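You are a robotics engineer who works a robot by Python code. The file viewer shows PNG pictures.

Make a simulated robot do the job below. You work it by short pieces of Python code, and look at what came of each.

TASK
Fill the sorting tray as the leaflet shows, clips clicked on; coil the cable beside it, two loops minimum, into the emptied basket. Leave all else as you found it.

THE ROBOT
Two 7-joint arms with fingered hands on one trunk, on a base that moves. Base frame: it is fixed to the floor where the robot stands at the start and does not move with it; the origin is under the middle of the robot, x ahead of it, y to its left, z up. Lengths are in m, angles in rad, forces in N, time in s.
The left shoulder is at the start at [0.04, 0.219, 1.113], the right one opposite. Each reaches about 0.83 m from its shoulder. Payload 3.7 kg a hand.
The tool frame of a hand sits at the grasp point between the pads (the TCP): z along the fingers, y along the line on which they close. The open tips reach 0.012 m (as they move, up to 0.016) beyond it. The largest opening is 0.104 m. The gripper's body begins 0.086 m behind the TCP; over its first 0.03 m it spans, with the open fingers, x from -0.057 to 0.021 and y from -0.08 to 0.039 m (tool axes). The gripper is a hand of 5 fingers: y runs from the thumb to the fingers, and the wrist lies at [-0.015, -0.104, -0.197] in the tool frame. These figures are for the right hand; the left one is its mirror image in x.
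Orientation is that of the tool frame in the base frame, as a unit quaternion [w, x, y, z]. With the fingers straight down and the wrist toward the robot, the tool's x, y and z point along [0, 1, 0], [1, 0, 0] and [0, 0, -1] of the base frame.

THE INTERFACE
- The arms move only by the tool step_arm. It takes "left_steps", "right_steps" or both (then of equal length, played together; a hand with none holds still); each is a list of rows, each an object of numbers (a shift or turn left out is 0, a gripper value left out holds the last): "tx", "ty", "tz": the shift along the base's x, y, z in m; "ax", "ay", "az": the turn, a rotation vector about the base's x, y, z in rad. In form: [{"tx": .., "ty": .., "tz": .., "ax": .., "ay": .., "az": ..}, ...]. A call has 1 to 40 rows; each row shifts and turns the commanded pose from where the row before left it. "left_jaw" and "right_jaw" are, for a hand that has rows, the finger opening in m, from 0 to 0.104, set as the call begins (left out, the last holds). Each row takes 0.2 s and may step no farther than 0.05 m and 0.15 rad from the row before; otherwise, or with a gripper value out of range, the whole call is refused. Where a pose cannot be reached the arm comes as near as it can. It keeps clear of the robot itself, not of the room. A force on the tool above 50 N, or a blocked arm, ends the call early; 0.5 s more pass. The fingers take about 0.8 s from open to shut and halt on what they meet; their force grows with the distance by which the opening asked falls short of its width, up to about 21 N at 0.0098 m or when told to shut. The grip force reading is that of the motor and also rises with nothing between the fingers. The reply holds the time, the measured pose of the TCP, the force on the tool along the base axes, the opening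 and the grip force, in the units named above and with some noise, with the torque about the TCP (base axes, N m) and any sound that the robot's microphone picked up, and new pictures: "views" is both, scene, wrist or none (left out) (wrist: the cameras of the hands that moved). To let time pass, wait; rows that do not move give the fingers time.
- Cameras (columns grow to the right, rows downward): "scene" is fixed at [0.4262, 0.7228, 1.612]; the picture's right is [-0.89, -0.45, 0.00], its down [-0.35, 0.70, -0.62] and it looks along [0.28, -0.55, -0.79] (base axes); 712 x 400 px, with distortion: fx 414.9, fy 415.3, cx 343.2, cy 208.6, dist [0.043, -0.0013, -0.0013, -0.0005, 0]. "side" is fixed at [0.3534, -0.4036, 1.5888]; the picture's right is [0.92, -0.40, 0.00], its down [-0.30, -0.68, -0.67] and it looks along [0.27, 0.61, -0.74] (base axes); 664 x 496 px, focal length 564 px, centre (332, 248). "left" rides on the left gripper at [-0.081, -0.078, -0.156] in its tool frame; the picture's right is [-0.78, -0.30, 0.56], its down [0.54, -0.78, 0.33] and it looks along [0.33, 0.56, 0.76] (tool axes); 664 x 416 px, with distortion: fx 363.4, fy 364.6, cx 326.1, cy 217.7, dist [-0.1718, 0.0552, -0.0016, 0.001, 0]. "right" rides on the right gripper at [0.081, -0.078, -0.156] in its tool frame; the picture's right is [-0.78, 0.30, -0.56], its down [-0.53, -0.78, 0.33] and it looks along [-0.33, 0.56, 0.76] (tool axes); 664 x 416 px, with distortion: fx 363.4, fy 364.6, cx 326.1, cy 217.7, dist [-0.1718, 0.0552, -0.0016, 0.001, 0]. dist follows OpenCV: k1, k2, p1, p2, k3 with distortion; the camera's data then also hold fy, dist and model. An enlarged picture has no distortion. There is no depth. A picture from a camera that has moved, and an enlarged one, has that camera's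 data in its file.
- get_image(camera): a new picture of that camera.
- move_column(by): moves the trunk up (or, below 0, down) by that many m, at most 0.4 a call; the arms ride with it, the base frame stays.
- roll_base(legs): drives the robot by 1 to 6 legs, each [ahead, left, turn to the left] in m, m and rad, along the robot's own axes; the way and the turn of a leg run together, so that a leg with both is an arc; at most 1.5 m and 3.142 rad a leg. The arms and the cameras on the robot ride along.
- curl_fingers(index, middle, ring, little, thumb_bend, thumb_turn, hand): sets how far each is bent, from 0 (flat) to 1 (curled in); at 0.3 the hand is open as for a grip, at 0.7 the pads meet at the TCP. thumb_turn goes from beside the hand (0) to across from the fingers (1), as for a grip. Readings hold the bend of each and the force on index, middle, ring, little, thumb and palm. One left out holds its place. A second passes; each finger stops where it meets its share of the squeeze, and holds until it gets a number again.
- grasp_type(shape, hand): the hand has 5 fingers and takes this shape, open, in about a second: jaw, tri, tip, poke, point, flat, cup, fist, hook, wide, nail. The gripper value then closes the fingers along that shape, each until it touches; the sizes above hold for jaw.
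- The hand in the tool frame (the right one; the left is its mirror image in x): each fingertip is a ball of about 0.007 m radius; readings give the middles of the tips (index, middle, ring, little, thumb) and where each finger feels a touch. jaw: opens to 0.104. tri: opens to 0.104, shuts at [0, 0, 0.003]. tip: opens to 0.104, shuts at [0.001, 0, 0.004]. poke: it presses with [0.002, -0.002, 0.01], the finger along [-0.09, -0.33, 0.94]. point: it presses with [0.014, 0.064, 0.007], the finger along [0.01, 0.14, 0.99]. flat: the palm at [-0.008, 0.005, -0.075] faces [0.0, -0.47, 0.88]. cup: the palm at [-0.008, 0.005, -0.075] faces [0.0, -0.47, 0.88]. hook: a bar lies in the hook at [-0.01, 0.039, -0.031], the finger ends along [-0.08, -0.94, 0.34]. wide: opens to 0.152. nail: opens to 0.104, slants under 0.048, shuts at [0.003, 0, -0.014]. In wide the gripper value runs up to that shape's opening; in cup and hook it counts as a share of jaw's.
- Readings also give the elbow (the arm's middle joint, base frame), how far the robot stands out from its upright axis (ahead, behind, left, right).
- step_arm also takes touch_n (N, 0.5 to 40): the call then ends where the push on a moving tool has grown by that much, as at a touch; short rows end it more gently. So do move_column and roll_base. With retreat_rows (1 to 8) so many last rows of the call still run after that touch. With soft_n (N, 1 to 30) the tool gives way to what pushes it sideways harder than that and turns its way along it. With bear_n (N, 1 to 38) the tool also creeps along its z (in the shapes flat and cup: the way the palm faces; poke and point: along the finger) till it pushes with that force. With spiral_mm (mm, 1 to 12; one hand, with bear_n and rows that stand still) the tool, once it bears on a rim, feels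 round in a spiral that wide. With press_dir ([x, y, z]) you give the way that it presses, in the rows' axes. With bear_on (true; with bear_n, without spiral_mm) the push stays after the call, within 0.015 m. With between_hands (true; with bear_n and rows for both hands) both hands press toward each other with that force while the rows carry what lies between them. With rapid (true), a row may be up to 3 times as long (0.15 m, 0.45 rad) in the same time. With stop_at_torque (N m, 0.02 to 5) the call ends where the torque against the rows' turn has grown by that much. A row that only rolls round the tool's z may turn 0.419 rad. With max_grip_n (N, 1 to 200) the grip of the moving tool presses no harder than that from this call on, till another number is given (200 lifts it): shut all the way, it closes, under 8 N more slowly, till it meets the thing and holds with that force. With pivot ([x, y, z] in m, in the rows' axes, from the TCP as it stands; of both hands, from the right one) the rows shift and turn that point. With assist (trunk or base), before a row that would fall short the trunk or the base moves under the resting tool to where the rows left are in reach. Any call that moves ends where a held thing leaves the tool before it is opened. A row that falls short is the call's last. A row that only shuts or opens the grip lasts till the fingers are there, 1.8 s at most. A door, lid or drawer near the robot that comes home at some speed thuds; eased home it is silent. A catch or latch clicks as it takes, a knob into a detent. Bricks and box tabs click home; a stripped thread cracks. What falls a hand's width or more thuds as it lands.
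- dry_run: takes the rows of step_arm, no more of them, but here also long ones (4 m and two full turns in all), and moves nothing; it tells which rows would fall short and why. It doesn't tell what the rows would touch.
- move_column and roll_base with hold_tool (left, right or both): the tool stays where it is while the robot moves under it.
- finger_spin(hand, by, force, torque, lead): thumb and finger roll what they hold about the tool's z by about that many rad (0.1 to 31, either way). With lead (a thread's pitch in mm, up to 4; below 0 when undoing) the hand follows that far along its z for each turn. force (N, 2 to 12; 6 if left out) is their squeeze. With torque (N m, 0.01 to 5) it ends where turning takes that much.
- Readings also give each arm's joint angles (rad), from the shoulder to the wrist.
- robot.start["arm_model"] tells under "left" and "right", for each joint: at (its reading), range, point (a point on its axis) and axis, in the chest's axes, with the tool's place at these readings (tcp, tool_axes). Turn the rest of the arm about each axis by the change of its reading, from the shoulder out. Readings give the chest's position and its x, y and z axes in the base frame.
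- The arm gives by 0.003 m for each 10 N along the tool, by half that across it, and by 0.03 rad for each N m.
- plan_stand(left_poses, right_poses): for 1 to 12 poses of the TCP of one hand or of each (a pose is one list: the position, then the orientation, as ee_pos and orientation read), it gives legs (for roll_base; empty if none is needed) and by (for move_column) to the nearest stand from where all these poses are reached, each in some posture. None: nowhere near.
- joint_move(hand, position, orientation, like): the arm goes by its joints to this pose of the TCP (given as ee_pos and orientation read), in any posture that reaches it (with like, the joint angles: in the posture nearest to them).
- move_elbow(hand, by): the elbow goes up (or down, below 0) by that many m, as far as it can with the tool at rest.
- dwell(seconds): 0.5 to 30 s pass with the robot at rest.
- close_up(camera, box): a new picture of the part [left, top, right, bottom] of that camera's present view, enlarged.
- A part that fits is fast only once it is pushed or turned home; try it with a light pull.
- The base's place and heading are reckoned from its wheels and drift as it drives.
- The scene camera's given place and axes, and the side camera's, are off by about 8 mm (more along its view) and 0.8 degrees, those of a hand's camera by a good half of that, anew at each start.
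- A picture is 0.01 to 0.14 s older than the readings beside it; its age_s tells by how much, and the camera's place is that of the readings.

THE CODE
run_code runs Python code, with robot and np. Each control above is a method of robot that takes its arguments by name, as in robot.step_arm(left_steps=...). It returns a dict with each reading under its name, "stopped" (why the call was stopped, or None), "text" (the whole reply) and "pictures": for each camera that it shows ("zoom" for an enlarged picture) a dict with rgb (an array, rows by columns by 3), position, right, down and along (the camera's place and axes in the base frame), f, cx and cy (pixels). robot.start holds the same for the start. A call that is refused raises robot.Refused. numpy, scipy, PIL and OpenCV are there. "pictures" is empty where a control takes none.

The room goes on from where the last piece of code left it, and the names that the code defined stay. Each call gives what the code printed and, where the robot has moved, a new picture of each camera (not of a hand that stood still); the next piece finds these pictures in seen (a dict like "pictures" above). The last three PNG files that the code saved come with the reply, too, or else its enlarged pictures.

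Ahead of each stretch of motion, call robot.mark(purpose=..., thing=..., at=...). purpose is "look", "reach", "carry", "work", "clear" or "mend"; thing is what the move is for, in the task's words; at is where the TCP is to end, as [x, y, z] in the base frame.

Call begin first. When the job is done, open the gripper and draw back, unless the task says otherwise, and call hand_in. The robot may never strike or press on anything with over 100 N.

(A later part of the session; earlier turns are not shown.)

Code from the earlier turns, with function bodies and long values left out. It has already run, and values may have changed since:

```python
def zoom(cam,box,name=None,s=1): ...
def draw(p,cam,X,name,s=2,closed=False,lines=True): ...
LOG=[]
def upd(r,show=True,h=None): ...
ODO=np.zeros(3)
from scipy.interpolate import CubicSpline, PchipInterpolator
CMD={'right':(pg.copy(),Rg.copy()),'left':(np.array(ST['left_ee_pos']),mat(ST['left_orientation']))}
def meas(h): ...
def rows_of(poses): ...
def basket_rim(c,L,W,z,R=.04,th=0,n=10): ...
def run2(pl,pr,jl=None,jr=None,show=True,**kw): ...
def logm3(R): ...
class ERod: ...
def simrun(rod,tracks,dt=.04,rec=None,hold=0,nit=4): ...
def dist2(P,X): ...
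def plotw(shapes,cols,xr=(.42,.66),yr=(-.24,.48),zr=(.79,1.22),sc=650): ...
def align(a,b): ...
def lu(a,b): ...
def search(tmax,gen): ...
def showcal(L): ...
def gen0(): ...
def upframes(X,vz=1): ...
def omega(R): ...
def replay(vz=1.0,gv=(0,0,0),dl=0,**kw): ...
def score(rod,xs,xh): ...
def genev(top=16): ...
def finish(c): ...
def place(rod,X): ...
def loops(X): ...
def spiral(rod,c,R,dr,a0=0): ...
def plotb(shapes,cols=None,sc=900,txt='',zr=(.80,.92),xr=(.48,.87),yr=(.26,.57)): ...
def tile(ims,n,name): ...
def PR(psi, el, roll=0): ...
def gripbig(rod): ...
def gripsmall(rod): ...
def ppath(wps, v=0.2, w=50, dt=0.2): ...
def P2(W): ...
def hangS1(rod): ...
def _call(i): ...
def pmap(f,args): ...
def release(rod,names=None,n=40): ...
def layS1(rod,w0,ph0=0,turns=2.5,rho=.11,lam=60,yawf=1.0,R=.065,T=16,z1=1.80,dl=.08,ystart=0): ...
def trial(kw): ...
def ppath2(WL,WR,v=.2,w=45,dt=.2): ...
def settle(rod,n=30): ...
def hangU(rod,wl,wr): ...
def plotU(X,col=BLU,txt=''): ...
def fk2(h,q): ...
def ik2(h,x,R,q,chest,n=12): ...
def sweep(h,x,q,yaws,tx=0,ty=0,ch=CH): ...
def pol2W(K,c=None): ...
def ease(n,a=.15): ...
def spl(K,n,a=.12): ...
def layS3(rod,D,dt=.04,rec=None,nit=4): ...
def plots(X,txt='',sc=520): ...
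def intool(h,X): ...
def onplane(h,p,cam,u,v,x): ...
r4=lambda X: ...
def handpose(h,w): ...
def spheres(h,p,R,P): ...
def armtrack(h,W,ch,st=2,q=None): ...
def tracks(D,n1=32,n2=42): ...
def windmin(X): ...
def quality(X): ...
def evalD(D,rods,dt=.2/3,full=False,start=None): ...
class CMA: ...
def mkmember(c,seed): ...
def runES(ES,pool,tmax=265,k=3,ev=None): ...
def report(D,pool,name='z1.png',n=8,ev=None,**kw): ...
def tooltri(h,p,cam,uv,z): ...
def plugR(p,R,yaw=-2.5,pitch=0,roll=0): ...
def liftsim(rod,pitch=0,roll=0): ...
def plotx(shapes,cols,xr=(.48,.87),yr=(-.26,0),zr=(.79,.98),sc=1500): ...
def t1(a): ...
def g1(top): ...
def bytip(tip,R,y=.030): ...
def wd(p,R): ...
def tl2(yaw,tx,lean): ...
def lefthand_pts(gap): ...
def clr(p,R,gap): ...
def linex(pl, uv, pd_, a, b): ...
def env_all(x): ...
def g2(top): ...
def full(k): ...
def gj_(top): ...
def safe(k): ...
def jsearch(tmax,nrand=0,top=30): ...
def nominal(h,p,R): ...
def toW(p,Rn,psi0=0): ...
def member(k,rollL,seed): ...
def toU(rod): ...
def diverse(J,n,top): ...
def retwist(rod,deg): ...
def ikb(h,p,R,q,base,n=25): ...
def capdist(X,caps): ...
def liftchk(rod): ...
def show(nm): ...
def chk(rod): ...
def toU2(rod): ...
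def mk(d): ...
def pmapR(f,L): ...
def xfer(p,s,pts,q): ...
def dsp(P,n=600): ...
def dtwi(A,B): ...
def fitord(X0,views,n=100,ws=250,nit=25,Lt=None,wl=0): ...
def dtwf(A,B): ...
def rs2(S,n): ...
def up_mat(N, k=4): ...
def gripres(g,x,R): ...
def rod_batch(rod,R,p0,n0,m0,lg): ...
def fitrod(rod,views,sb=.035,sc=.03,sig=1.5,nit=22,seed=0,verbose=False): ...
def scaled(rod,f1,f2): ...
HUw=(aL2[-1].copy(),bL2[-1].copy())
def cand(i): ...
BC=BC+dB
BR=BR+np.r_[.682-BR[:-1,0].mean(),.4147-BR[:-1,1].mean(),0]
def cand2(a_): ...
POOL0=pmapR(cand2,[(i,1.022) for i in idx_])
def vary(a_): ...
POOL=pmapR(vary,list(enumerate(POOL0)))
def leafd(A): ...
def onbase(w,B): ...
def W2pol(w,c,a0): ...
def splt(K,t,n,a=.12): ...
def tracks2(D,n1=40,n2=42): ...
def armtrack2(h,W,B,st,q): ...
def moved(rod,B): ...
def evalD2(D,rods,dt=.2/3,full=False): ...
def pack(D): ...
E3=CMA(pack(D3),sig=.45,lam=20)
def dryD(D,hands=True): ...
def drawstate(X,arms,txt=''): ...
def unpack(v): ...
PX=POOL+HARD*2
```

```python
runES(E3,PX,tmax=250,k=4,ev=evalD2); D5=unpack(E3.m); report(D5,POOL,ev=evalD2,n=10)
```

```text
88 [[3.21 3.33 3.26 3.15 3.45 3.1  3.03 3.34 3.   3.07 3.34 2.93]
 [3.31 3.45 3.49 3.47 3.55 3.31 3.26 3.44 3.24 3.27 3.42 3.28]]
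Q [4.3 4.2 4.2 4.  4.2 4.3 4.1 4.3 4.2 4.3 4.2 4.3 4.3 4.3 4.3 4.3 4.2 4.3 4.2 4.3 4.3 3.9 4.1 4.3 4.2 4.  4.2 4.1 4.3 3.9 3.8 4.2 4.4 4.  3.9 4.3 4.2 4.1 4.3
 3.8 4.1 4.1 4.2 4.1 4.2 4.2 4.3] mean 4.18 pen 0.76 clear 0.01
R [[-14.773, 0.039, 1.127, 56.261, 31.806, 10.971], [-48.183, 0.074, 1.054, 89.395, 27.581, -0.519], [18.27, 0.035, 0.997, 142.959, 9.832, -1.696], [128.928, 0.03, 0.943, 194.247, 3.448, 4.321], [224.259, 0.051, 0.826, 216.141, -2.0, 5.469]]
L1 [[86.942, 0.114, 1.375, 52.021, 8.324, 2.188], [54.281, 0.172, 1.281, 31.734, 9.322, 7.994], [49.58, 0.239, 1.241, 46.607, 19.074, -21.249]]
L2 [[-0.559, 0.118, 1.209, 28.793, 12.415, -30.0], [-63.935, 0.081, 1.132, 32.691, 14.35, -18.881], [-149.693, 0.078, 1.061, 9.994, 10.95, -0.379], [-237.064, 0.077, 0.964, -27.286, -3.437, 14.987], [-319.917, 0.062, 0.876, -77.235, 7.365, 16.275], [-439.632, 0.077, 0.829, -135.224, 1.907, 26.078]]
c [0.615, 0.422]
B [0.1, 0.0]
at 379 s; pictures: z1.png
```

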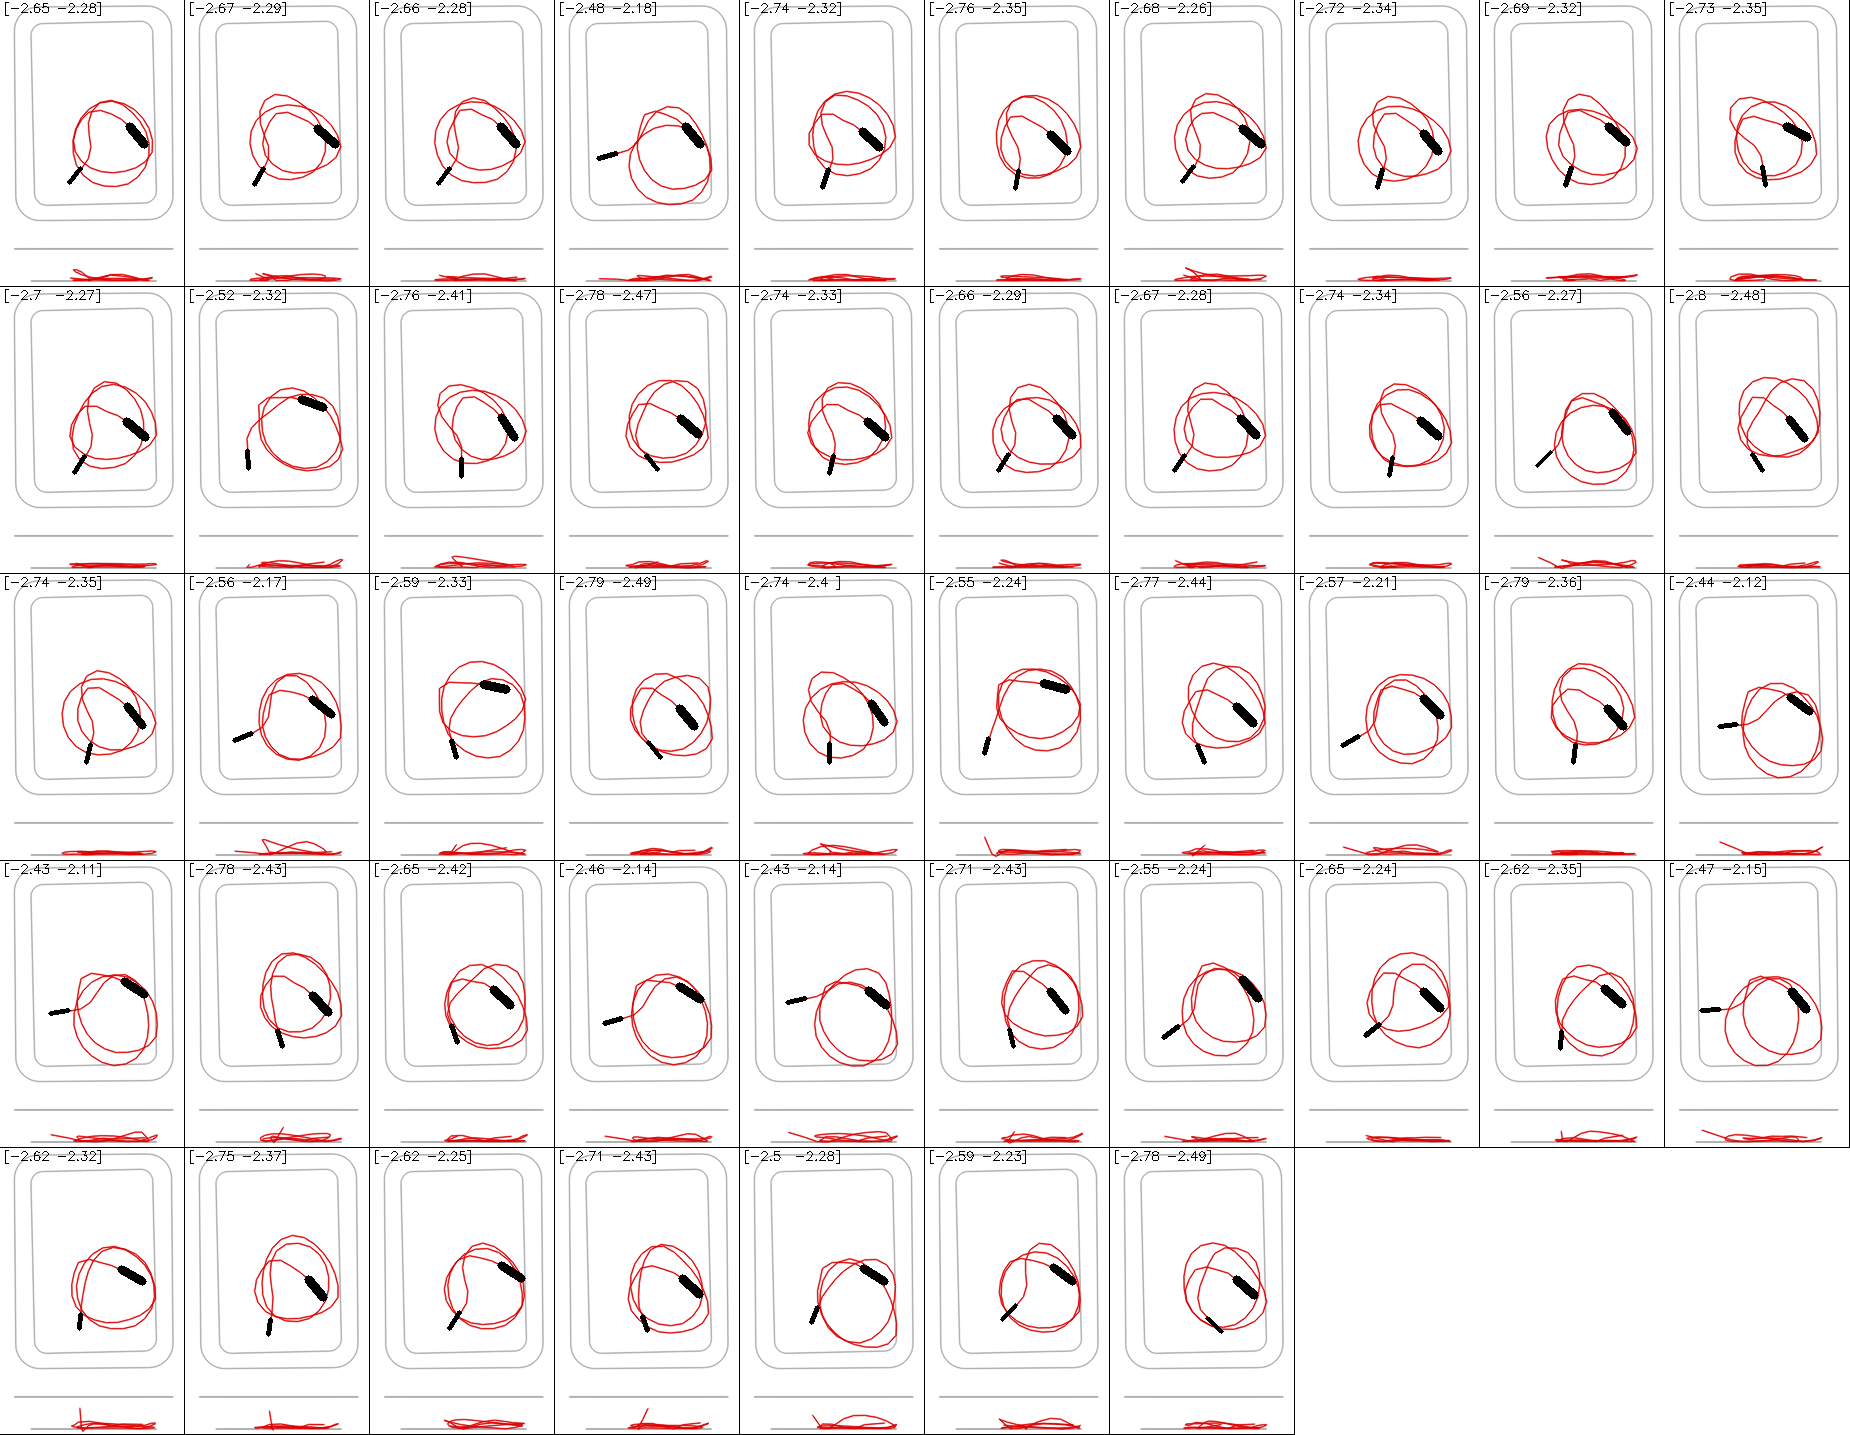

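```python
for dy in (0,.04,.1):
    Dx=dict(D5,B=np.array([dy,0.])); Q,pen,outs,(AL1,AR,AL2)=evalD2(Dx,POOL[:1],full=True); print(dy,Q,pen,'R elbow q',np.round([a_[1][3] for a_ in AR],2),'q2',np.round([a_[1][1] for a_ in AR],2),'e',np.round([a_[2]*1e3 for a_ in AR],1).max(),'L q7',np.round([a_[1][6] for a_ in AL2],2)[-5:])
    dryD(Dx)
```

```text
0 [4.2849] 3.6103918454428983 R elbow q [1.8  1.46 1.17 1.27 1.46 1.34 1.01 0.63 0.6  0.63 0.6 ] q2 [ 0.3   0.08 -0.26 -0.26 -0.09 -0.08 -0.25 -0.37 -0.37 -0.37 -0.37] e 73.7 L q7 [-1.96 -2.46 -2.8  -2.92 -2.92]
right hand would fall short: row 28, 29, 30, 31, 32, 33, 34, 35, 36, 37, 38, 39, 40 (row 28: joint 2 at its end (1 is at the shoulder); short by 0.009 m and 0.105 rad; the last pose is in reach with the trunk moved by -0.15 m; with assist the robot looks for a place from which the rows are in reach)
left fingertips at the last pose, as now bent (base frame): [[0.775, 0.597, 1.245], [0.742, 0.617, 1.293], [0.749, 0.63, 1.304], [0.753, 0.639, 1.313], [0.762, 0.61, 1.24]]
right fingertips at the last pose, as now bent (base frame): [[0.568, 0.393, 0.831], [0.58, 0.394, 0.876], [0.594, 0.403, 0.883], [0.604, 0.41, 0.889], [0.58, 0.377, 0.833]]
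every row is in reach
left fingertips at the last pose, as now bent (base frame): [[0.622, 0.35, 0.825], [0.611, 0.352, 0.886], [0.598, 0.342, 0.894], [0.589, 0.334, 0.9], [0.635, 0.339, 0.835]]
right fingertips at the last pose, as now bent (base frame): [[0.51, -0.136, 1.149], [0.489, -0.162, 1.182], [0.477, -0.175, 1.179], [0.468, -0.185, 1.178], [0.494, -0.126, 1.155]]
0.04 [4.2826] 0.857628905141071 R elbow q [1.8  1.55 1.35 1.44 1.6  1.48 1.19 0.85 0.78 0.86 0.85] q2 [ 0.3   0.14 -0.13 -0.14  0.02  0.04 -0.12 -0.29 -0.34 -0.26 -0.22] e 0.0 L q7 [-1.86 -2.37 -2.72 -2.85 -2.85]
every row is in reach
left fingertips at the last pose, as now bent (base frame): [[0.775, 0.557, 1.245], [0.742, 0.577, 1.293], [0.749, 0.59, 1.304], [0.753, 0.6, 1.313], [0.762, 0.57, 1.24]]
right fingertips at the last pose, as now bent (base frame): [[0.568, 0.353, 0.831], [0.58, 0.354, 0.876], [0.594, 0.363, 0.883], [0.604, 0.369, 0.889], [0.581, 0.337, 0.833]]
every row is in reach
left fingertips at the last pose, as now bent (base frame): [[0.622, 0.31, 0.825], [0.611, 0.312, 0.886], [0.597, 0.302, 0.894], [0.588, 0.294, 0.9], [0.634, 0.299, 0.835]]
right fingertips at the last pose, as now bent (base frame): [[0.51, -0.136, 1.149], [0.489, -0.162, 1.182], [0.477, -0.175, 1.179], [0.468, -0.185, 1.178], [0.494, -0.126, 1.155]]
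0.1 [4.2664] 0.7557579137966035 R elbow q [1.8  1.67 1.59 1.65 1.78 1.65 1.4  1.13 1.09 1.13 1.11] q2 [ 0.3   0.22  0.06  0.05  0.21  0.22  0.06 -0.07 -0.11 -0.04 -0.01] e 0.0 L q7 [-1.72 -2.25 -2.63 -2.77 -2.78]
every row is in reach
left fingertips at the last pose, as now bent (base frame): [[0.775, 0.497, 1.245], [0.742, 0.517, 1.293], [0.749, 0.53, 1.304], [0.753, 0.54, 1.313], [0.762, 0.51, 1.24]]
right fingertips at the last pose, as now bent (base frame): [[0.568, 0.293, 0.831], [0.58, 0.294, 0.876], [0.595, 0.303, 0.883], [0.604, 0.31, 0.889], [0.581, 0.277, 0.833]]
every row is in reach
left fingertips at the last pose, as now bent (base frame): [[0.622, 0.25, 0.825], [0.611, 0.252, 0.886], [0.598, 0.242, 0.894], [0.589, 0.235, 0.9], [0.635, 0.239, 0.835]]
right fingertips at the last pose, as now bent (base frame): [[0.51, -0.136, 1.149], [0.489, -0.162, 1.182], [0.477, -0.175, 1.179], [0.468, -0.185, 1.178], [0.494, -0.126, 1.155]]
at 379 s; pictures: scene, side
```

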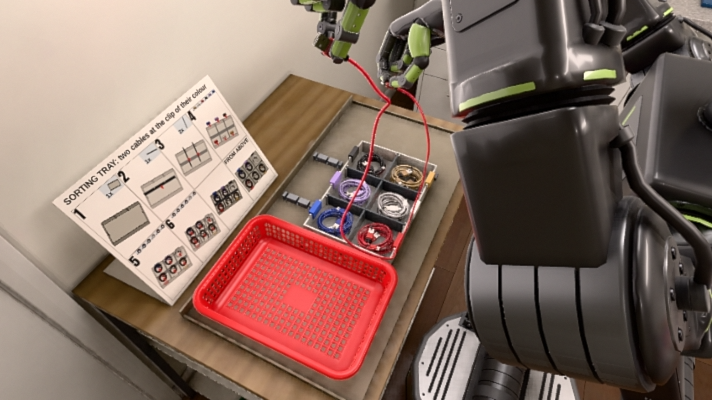

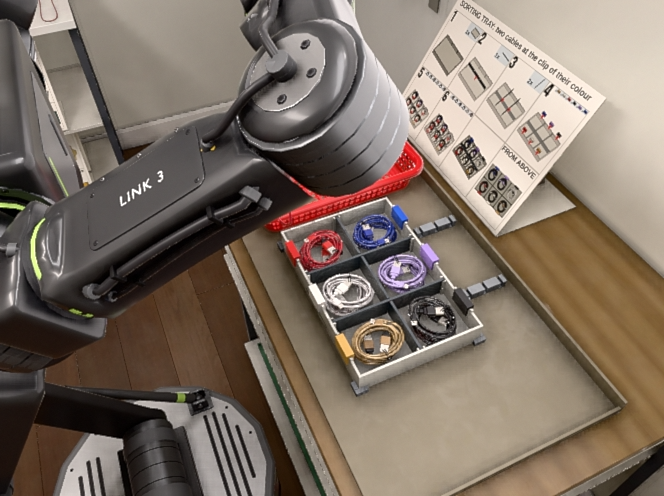

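```python
robot.mark(purpose='carry',thing='loose cable',at=[float(x) for x in CMD['left'][0]+[0,.11,0]])
mL0,mR0=meas('left'),meas('right'); cL0,cR0=CMD['left'],CMD['right']
r=upd(robot.roll_base(legs=[[0,0.11,0]]))
print(r['robot x, y, heading'],r['chest position'],r['chest axes'],r['left_touch'],r['right_touch'])
print(meas('left')[0]-mL0[0],meas('right')[0]-mR0[0],np.degrees(logm3(meas('left')[1]@mL0[1].T)))
```

```text
left t 381.0 pos [0.5847, 0.5331, 1.4137] rpy [ 15.8   9.7 -35.2] F [0.3, 0.1, 0.2] M [0.03, -0.01, 0.0] gap 0.0062 g 3.7 [2.5, 0.0, 0.0, 0.1, 2.4, 0.0] q [ 2.51  0.71 -1.55  1.32  1.88 -1.86 -0.03]
right t 381.0 pos [0.6028, 0.3328, 1.2383] rpy [ 31.2  15.3 -35.5] F [0.4, 0.9, 0.2] M [0.0, -0.01, 0.01] gap 0.0021 g 5.0 [4.6, 0.0, 0.1, 0.0, 4.8, 0.0] q [ 2.13  0.31 -1.48  1.82  1.55 -1.55  2.41]
[0.1655, 0.2787, 0.002] [0.1705, 0.2802, 1.2122] [[1.0, 0.0026, -0.0022], [-0.0026, 1.0, -0.0025], [0.0022, 0.0025, 1.0]] [[-0.0007, 0.0087, 0.0037], None, None, None, [-0.0011, 0.0011, 0.0026]] [[-0.0001, 0.0006, -0.0078], None, None, None, [-0.001, -0.0079, -0.0072]]
[-0.0008  0.111  -0.0002] [-0.0001  0.1112  0.0001] [-0.4649  0.1347  0.1195]
at 381 s; pictures: scene, right, left, side
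```

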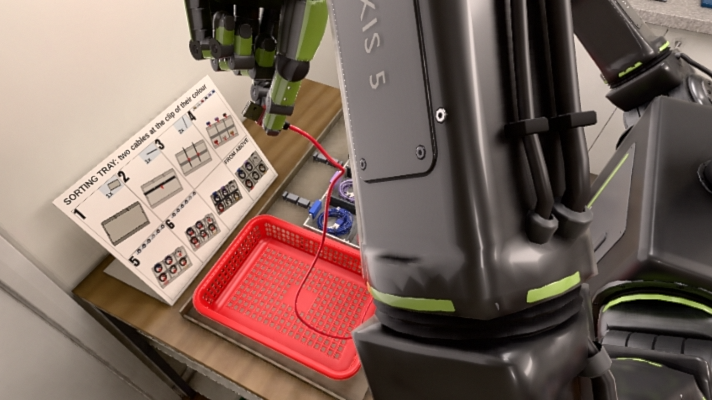

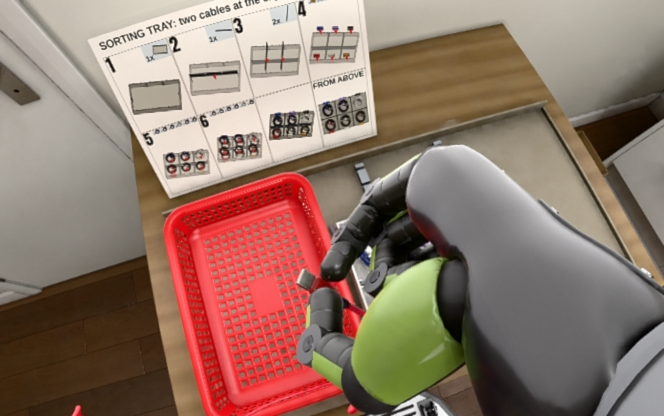

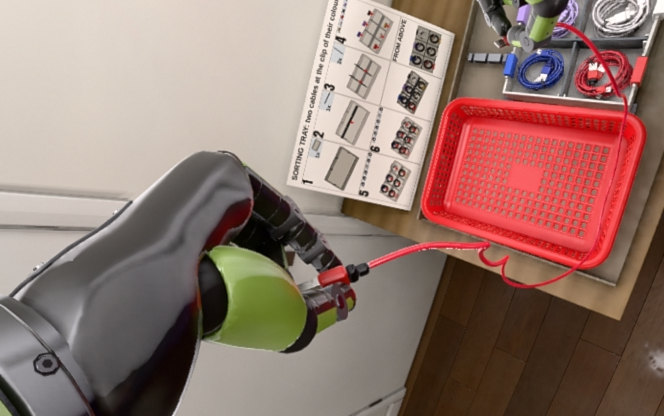

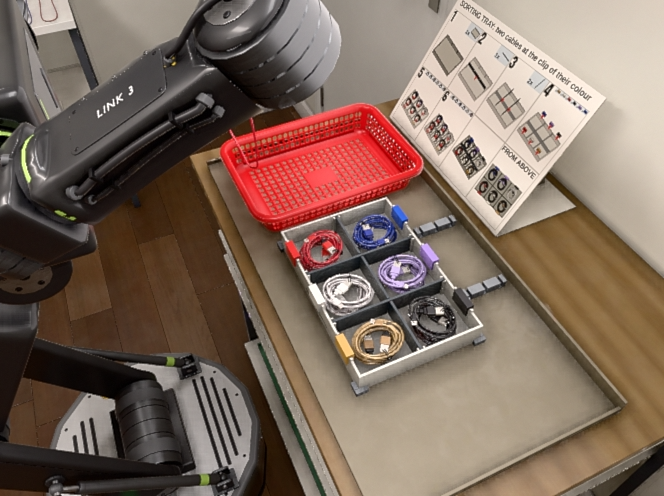

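```python
BOV=[BR,basket_rim(BC,.303,.203,.8125,.02,1.3),np.array([[BC[0]-.004,BC[1],.8125],[BC[0]+.004,BC[1],.8125],[BC[0],BC[1],.8125],[BC[0],BC[1]-.004,.8125],[BC[0],BC[1]+.004,.8125]])]
Xp=moved(POOL0[0],[.111,0]).x
Bl2=zoom('left',[400,60,664,300]); Br2=zoom('right',[150,160,370,416]); Bs2=zoom('side',[190,80,430,240])
for p_,c_,n_ in ((Bl2,'left','z1.png'),(Br2,'right','z2.png'),(Bs2,'side','z3.png')): draw(p_,c_,BOV+[Xp],n_,s=2)
print(ODO)
```

```text
[-0.0008 -0.0043 -0.0016]
at 385 s; pictures: z1.png, z2.png, z3.png
```

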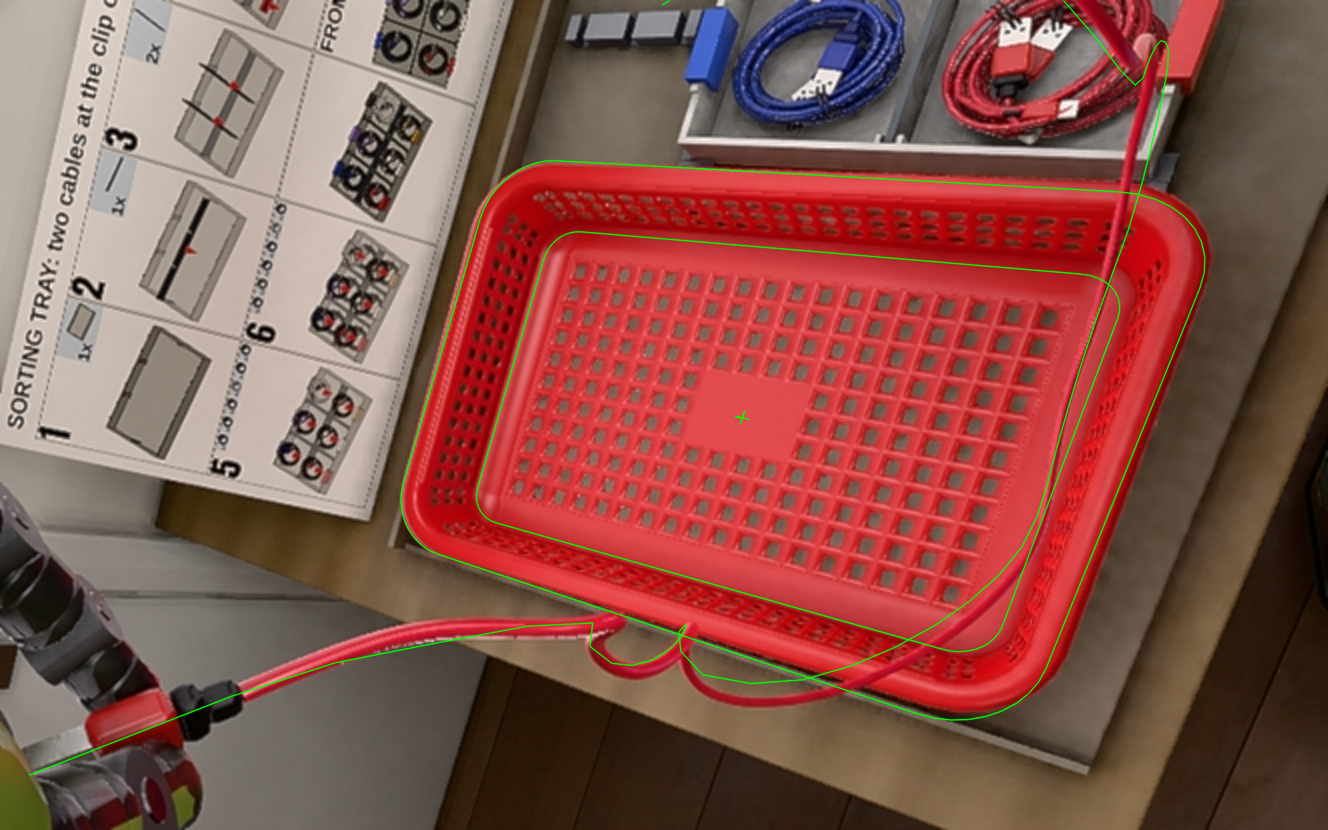

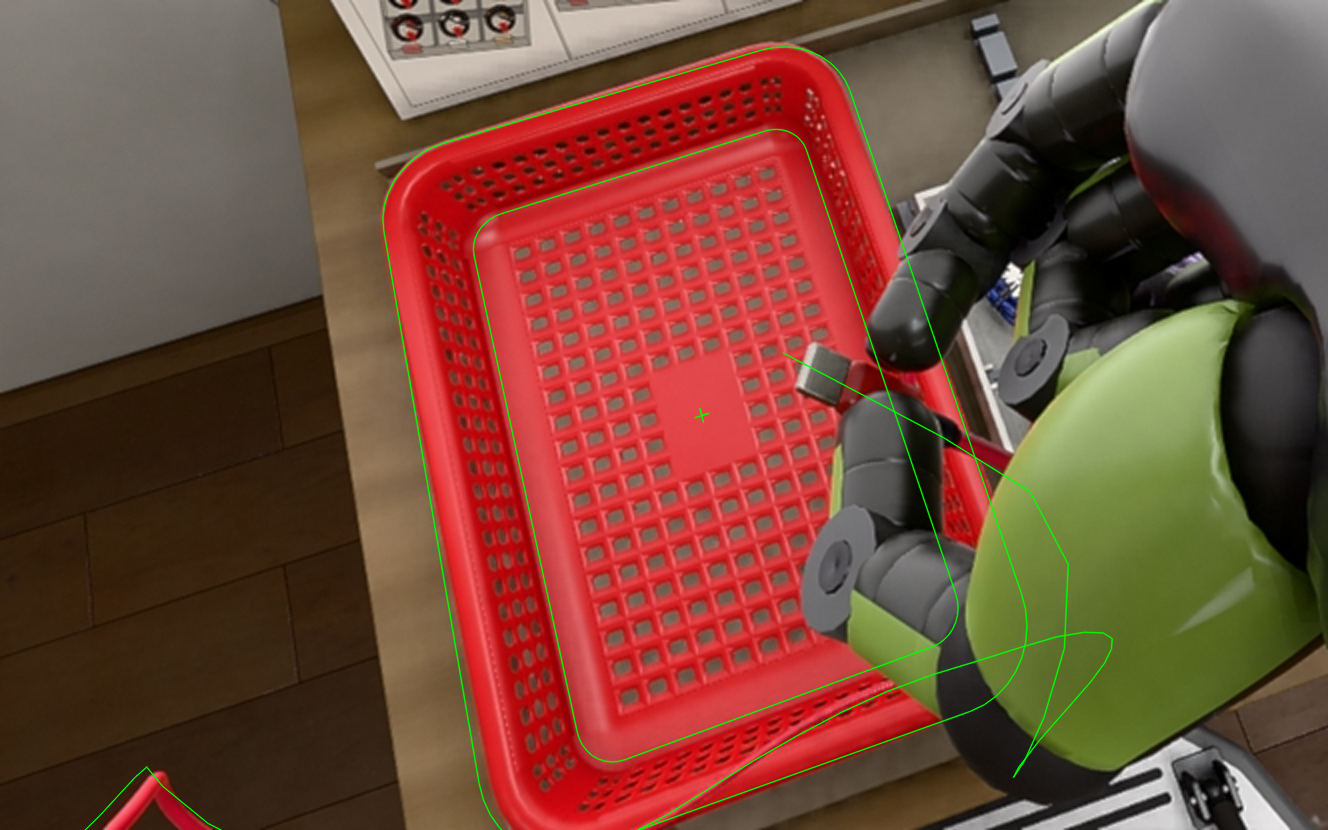

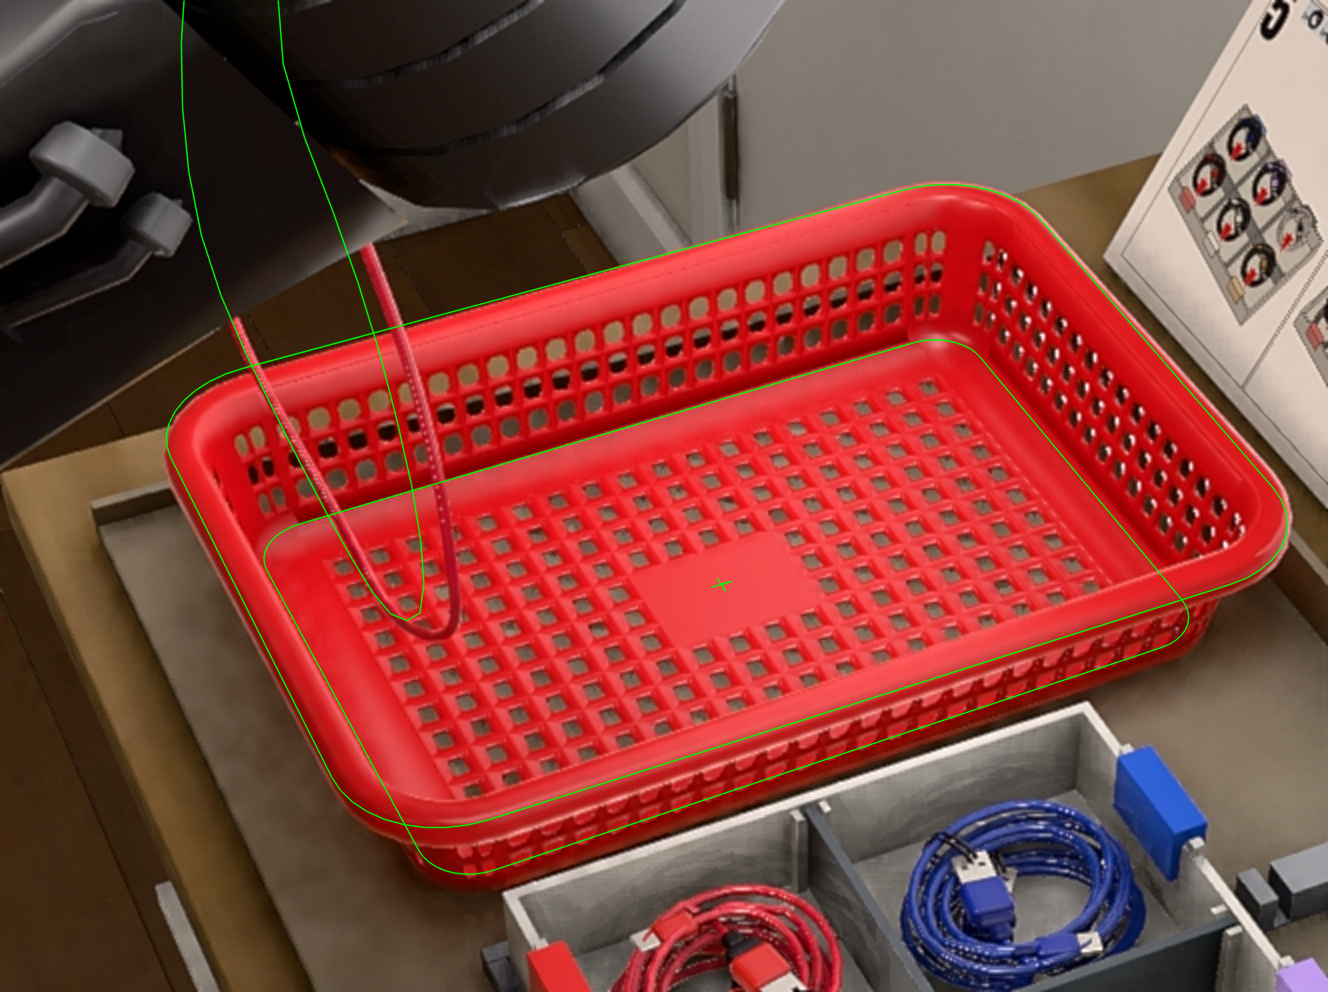

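```python
dsh=meas('left')[0]-mL0[0]; dsh=np.array([-.0005,.1111,0]); CMD['left']=(cL0[0]+dsh,cL0[1]); CMD['right']=(cR0[0]+dsh,cR0[1])
D6=dict(D5,B=np.array([.1111,0.]))
def dense(D,n=400):
    c=D['c']; B=D['B']; wl,wr=onbase(HUw[0],B),onbase(HUw[1],B); u=np.linspace(0,1,n+1)
    KL=np.vstack([W2pol(wl,c,D['L1'][0,0]),D['L1']]); KR=np.vstack([W2pol(wr,c,D['R'][0,0]),D['R']]); K2=np.vstack([D['L1'][-1:],D['L2']])
    return pol2W(PchipInterpolator([0,.24,.62,1],KL)(u),c),pol2W(PchipInterpolator([0,.24,.43,.62,.81,1],KR)(u),c),pol2W(PchipInterpolator(np.linspace(0,1,len(K2)),K2)(u),c)
def retime(Ws,v=.11,w=32,ta=.9,dt=.2):
    from scipy.ndimage import gaussian_filter1d
    d=np.max([np.linalg.norm(np.diff(W[:,a_:a_+3],axis=0),axis=1)/s_ for W in Ws for a_,s_ in ((0,v),(3,w))],0); d=gaussian_filter1d(np.maximum(d,d.mean()*.6),12,mode='nearest'); T_=np.r_[0,np.cumsum(d)]
    n=int(np.ceil((T_[-1]+ta)/dt)); u=ease(n,min(ta/(T_[-1]+ta),.5))*T_[-1]
    return [np.stack([np.interp(u,T_,W[:,k]) for k in range(6)],1) for W in Ws]
DL1,DR,DL2=dense(D6); kA=190
SA=retime([DL1[:kA+1],DR[:kA+1]]); SB=retime([DL1[kA:],DR[kA:]]); SC=retime([DL2],v=.13,w=36)
print(len(SA[0]),len(SB[0]),len(SC[0]),np.round(SA[1][-1],3),np.round(SA[0][-1],3))
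HP=lambda h,W:[handpose(h,w) for w in W]
def mxrow(pl): 
    r_=rows_of(pl); return round(max(np.linalg.norm([x.get(k,0) for k in('tx','ty','tz')]) for x in r_),4),round(max(np.linalg.norm([x.get(k,0) for k in('ax','ay','az')]) for x in r_),3)
print([mxrow(HP(h,W)) for h,W in (('left',SA[0]),('right',SA[1]),('left',SB[0]),('right',SB[1]),('left',SC[0]))])
print(robot.dry_run(left_steps=rows_of([CMD['left']]+HP('left',SA[0])[2::2]+HP('left',SB[0])[::2]+HP('left',SB[0])[-1:]),right_steps=rows_of([CMD['right']]+HP('right',SA[1])[2::2]+HP('right',SB[1])[::2]+HP('right',SB[1])[-1:]))['text'])
def full(rod):
    rod=moved(rod,D6['B']); simrun(rod,{'L':P2(SA[0]),'R':P2(SA[1])},hold=25); xa=rod.x.copy(); simrun(rod,{'L':P2(SB[0]),'R':P2(SB[1])},hold=25); xb=rod.x.copy(); rod.grips.pop('R')
    for j in range(40): rod.step(.04)
    xc=rod.x.copy(); simrun(rod,{'L':P2(SC[0])},hold=20); xd=rod.x.copy(); rod.grips.pop('L')
    for j in range(60): rod.step(.04)
    return xa,xb,xc,xd,rod.x.copy()
PRED=pmap(full,POOL); print(np.round([quality(p[-1]) for p in PRED],1)); tile([plotb([p[1],p[4]],txt=str(np.round(loops(p[4])[:2],2)),sc=600,zr=(.8,.89)) for p in PRED],10,'z1.png')
```

```text
21 27 46 [  0.665   0.376   1.039 100.389  24.527  -0.98 ] [ 0.679  0.551  1.314 38.341  8.732  6.103]
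[(np.float64(0.0119), np.float64(0.038)), (np.float64(0.0212), np.float64(0.098)), (np.float64(0.0076), np.float64(0.063)), (np.float64(0.022), np.float64(0.116)), (np.float64(0.0256), np.float64(0.125))]
every row is in reach
left fingertips at the last pose, as now bent (base frame): [[0.775, 0.596, 1.244], [0.742, 0.616, 1.292], [0.749, 0.629, 1.304], [0.753, 0.639, 1.312], [0.762, 0.609, 1.239]]
right fingertips at the last pose, as now bent (base frame): [[0.568, 0.39, 0.831], [0.58, 0.392, 0.876], [0.594, 0.401, 0.883], [0.604, 0.407, 0.889], [0.581, 0.376, 0.835]]
[4.3 4.2 4.2 3.9 4.2 4.3 4.1 4.3 4.1 4.2 4.2 4.3 4.3 4.3 4.3 4.3 4.2 4.3 4.  4.3 4.3 4.1 4.1 4.3 4.3 4.2 4.4 4.1 4.3 4.  3.9 4.3 4.4 4.1 3.9 4.3 4.2 4.  4.3
 4.  4.  4.1 4.1 4.2 4.2 4.1 4.3]
at 386 s; pictures: scene, side, z1.png
```

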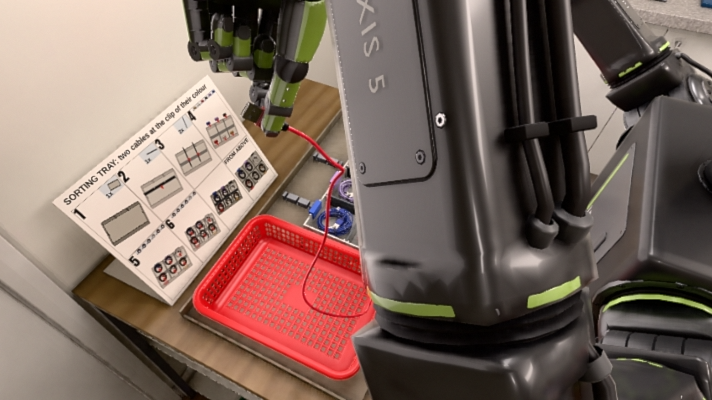

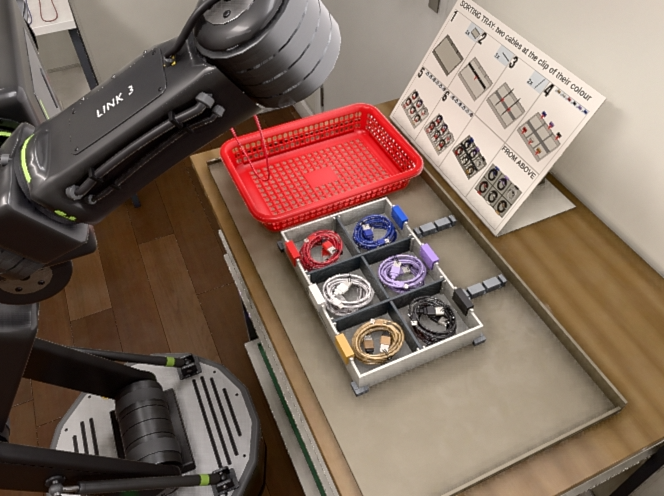

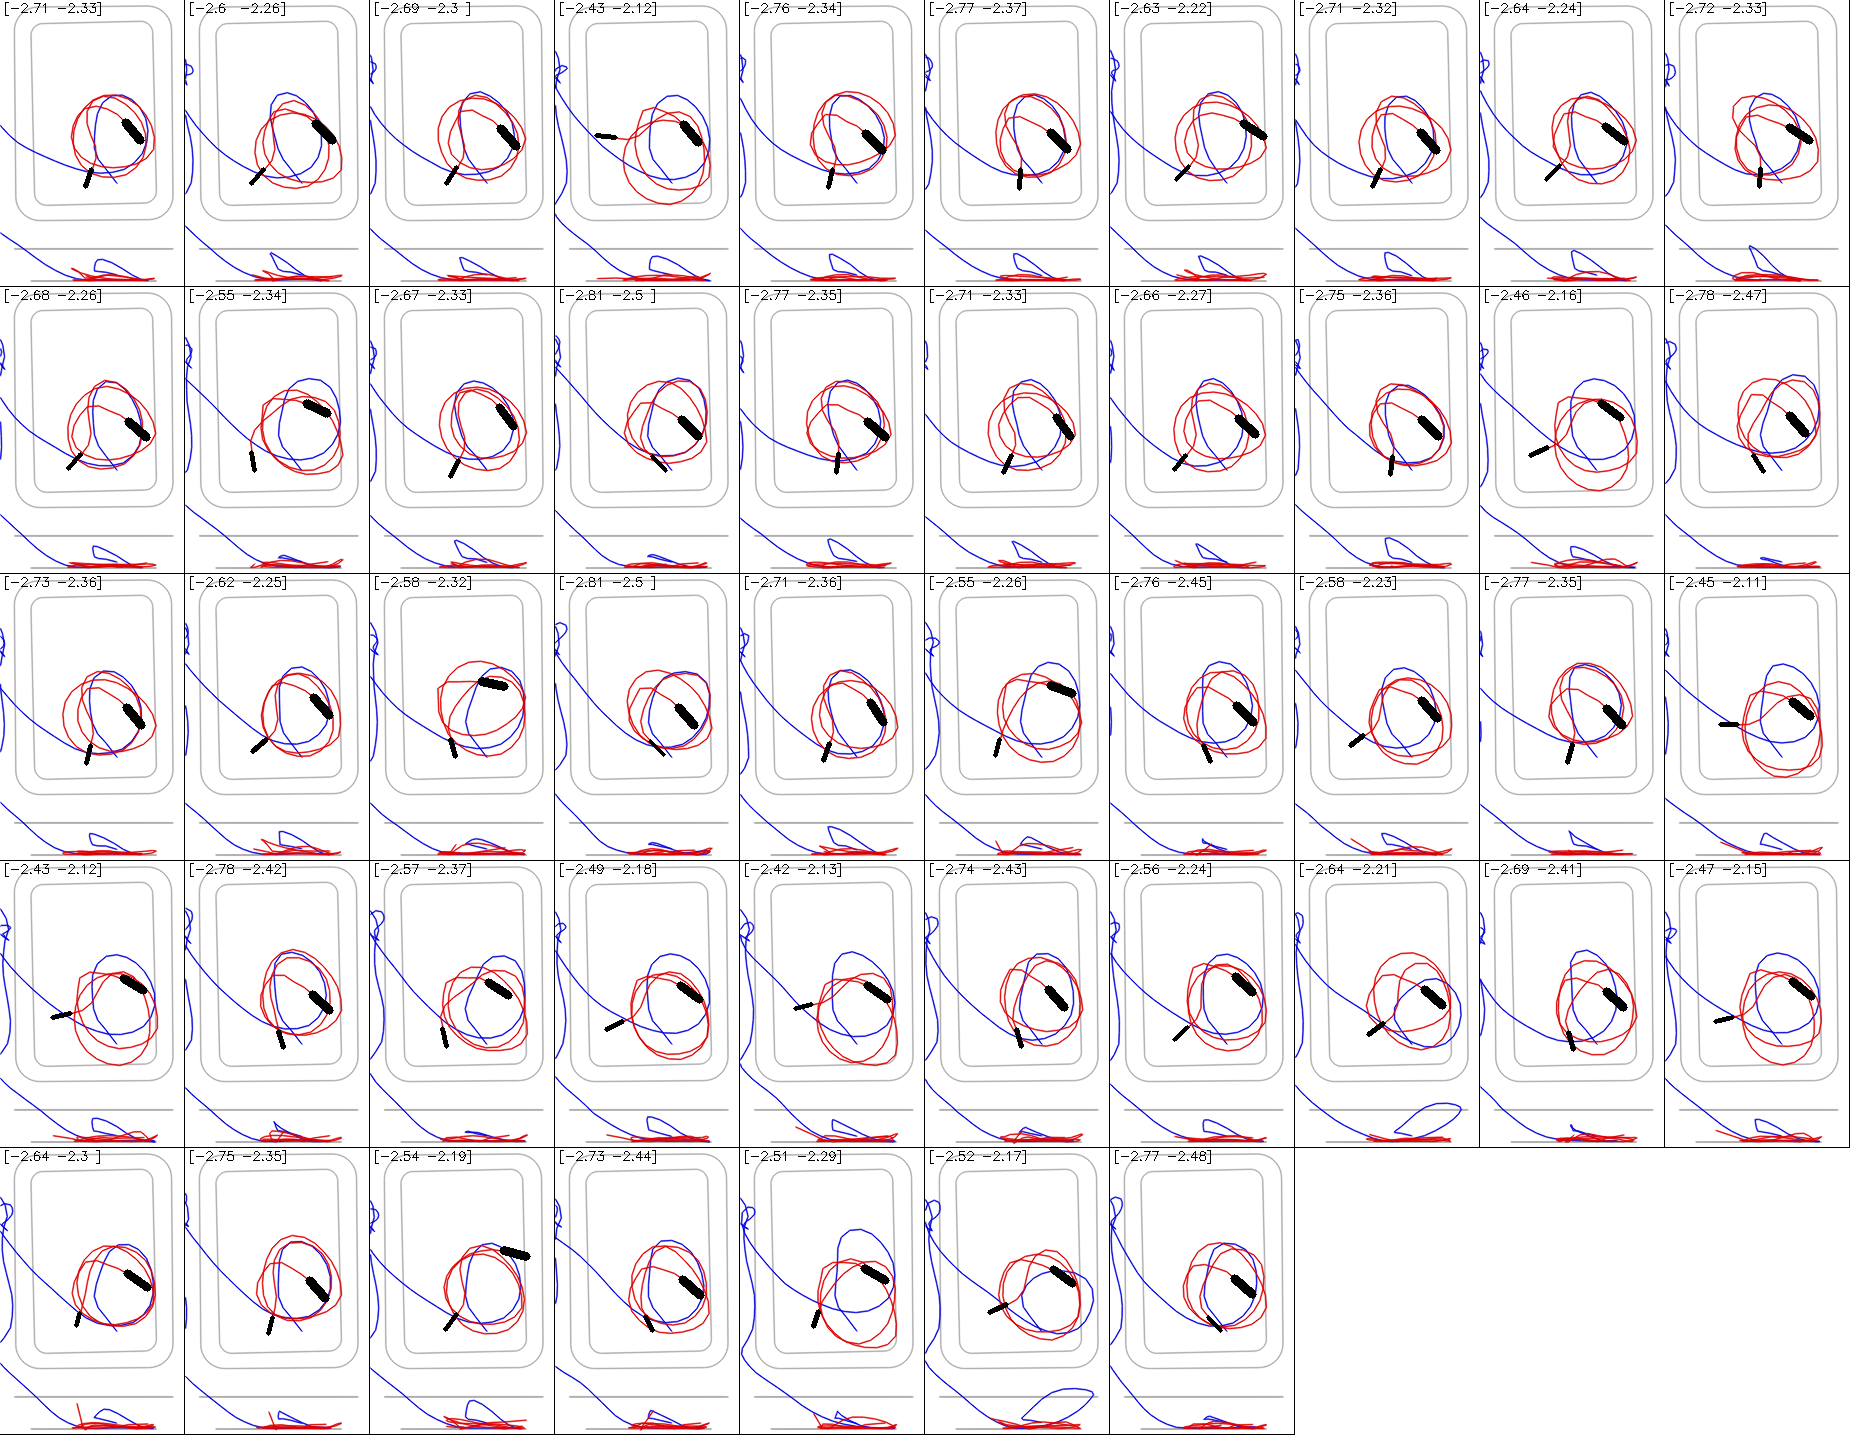

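```python
pl,pr=HP('left',SA[0]),HP('right',SA[1])
robot.mark(purpose='carry',thing='loose cable',at=[float(x) for x in pr[-1][0]])
r=run2([CMD['left']]+pl[1:],[CMD['right']]+pr[1:])
print(r['left_touch'],r['right_touch'])
```

```text
left t 390.8 pos [0.6752, 0.5523, 1.3179] rpy [  8.3   6.2 -50.7] F [0.3, 0.1, -0.4] M [0.02, 0.01, -0.02] gap 0.0051 g 3.5 [2.7, 0.0, 0.0, 0.1, 2.6, 0.0] q [ 2.21  0.8  -1.53  1.23  1.93 -1.63 -0.38]
right t 390.8 pos [0.6692, 0.3792, 1.0341] rpy [24.7 -1.3 10. ] F [0.3, 0.1, -1.0] M [-0.02, -0.03, 0.0] gap 0.0022 g 5.0 [4.9, 0.1, 0.1, 0.0, 4.9, 0.1] q [ 1.82  0.29 -1.88  1.75  1.05 -0.8   1.75]
  | left joints allow a turn about the tool's z of: [0.698, -2.618]
  | right joints allow a turn about the tool's z of: [2.269, -0.524]
left err mm [-0.9 -2.6  1. ]
right err mm [ 0.8 -0.1  1.7]
[[-0.0014, 0.0089, 0.0047], None, None, None, [-0.0012, 0.0016, 0.0025]] [[0.0013, 0.0015, -0.0076], None, None, None, [-0.0002, -0.0086, -0.0059]]
at 391 s; pictures: scene, right, left, side
```

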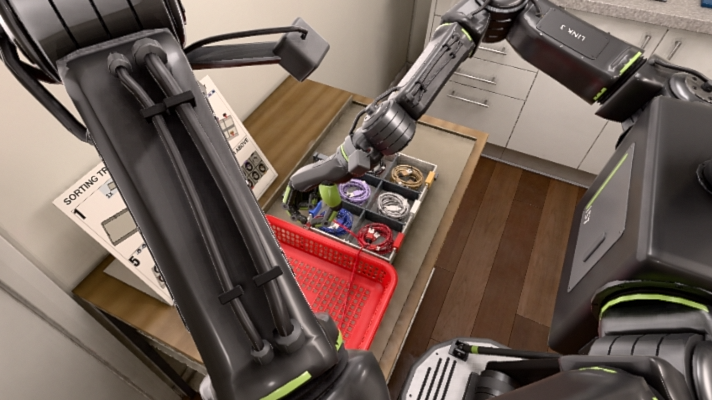

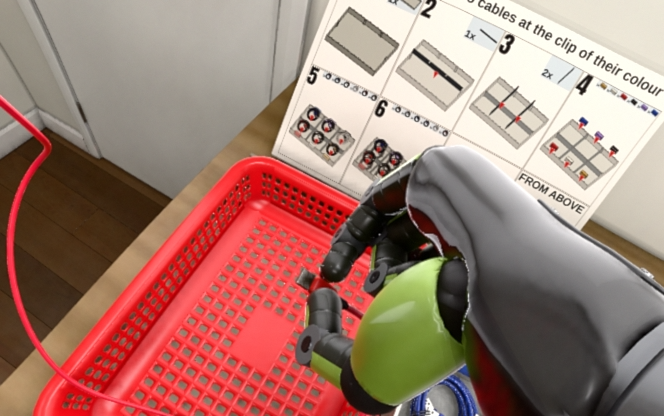

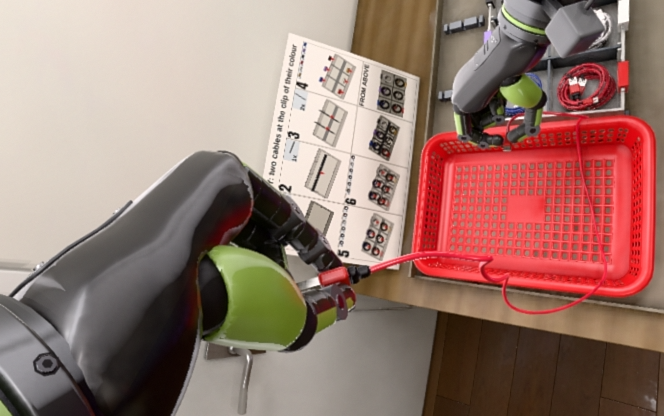

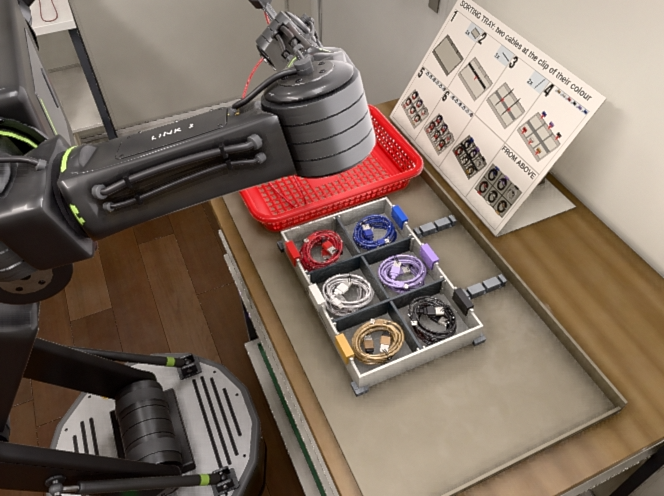

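```python
Lp2=zoom('left',[250,200,450,330],'z1.png',1.5)
Al=zoom('left',[350,90,664,330]); draw(Al,'left',[p[0] for p in PRED[:12]],'z2.png')
As=zoom('scene',[250,150,420,370]); draw(As,'scene',[p[0] for p in PRED[:12]],'z3.png')
print(r['left_fingertips'],r['left_bend'],LOG[-2]['left_fingertips'],LOG[-3]['left_fingertips'])
```

```text
[[-0.0005, 0.0144, 0.0035], [0.0083, -0.0043, -0.0547], [0.0254, -0.005, -0.0615], [0.0368, -0.0068, -0.0678], [-0.0009, -0.0047, 0.0029]] [0.64, 0.98, 1.0, 1.0, 0.71, 1.0] [[-0.0001, 0.0146, 0.004], [0.0083, -0.0043, -0.0547], [0.0254, -0.005, -0.0615], [0.0368, -0.0068, -0.0678], [-0.0014, -0.0051, 0.002]] [[-0.0001, 0.0146, 0.004], [0.0083, -0.0043, -0.0547], [0.0254, -0.005, -0.0615], [0.0368, -0.0068, -0.0678], [-0.0014, -0.0051, 0.002]]
at 391 s; pictures: z1.png, z2.png, z3.png
```

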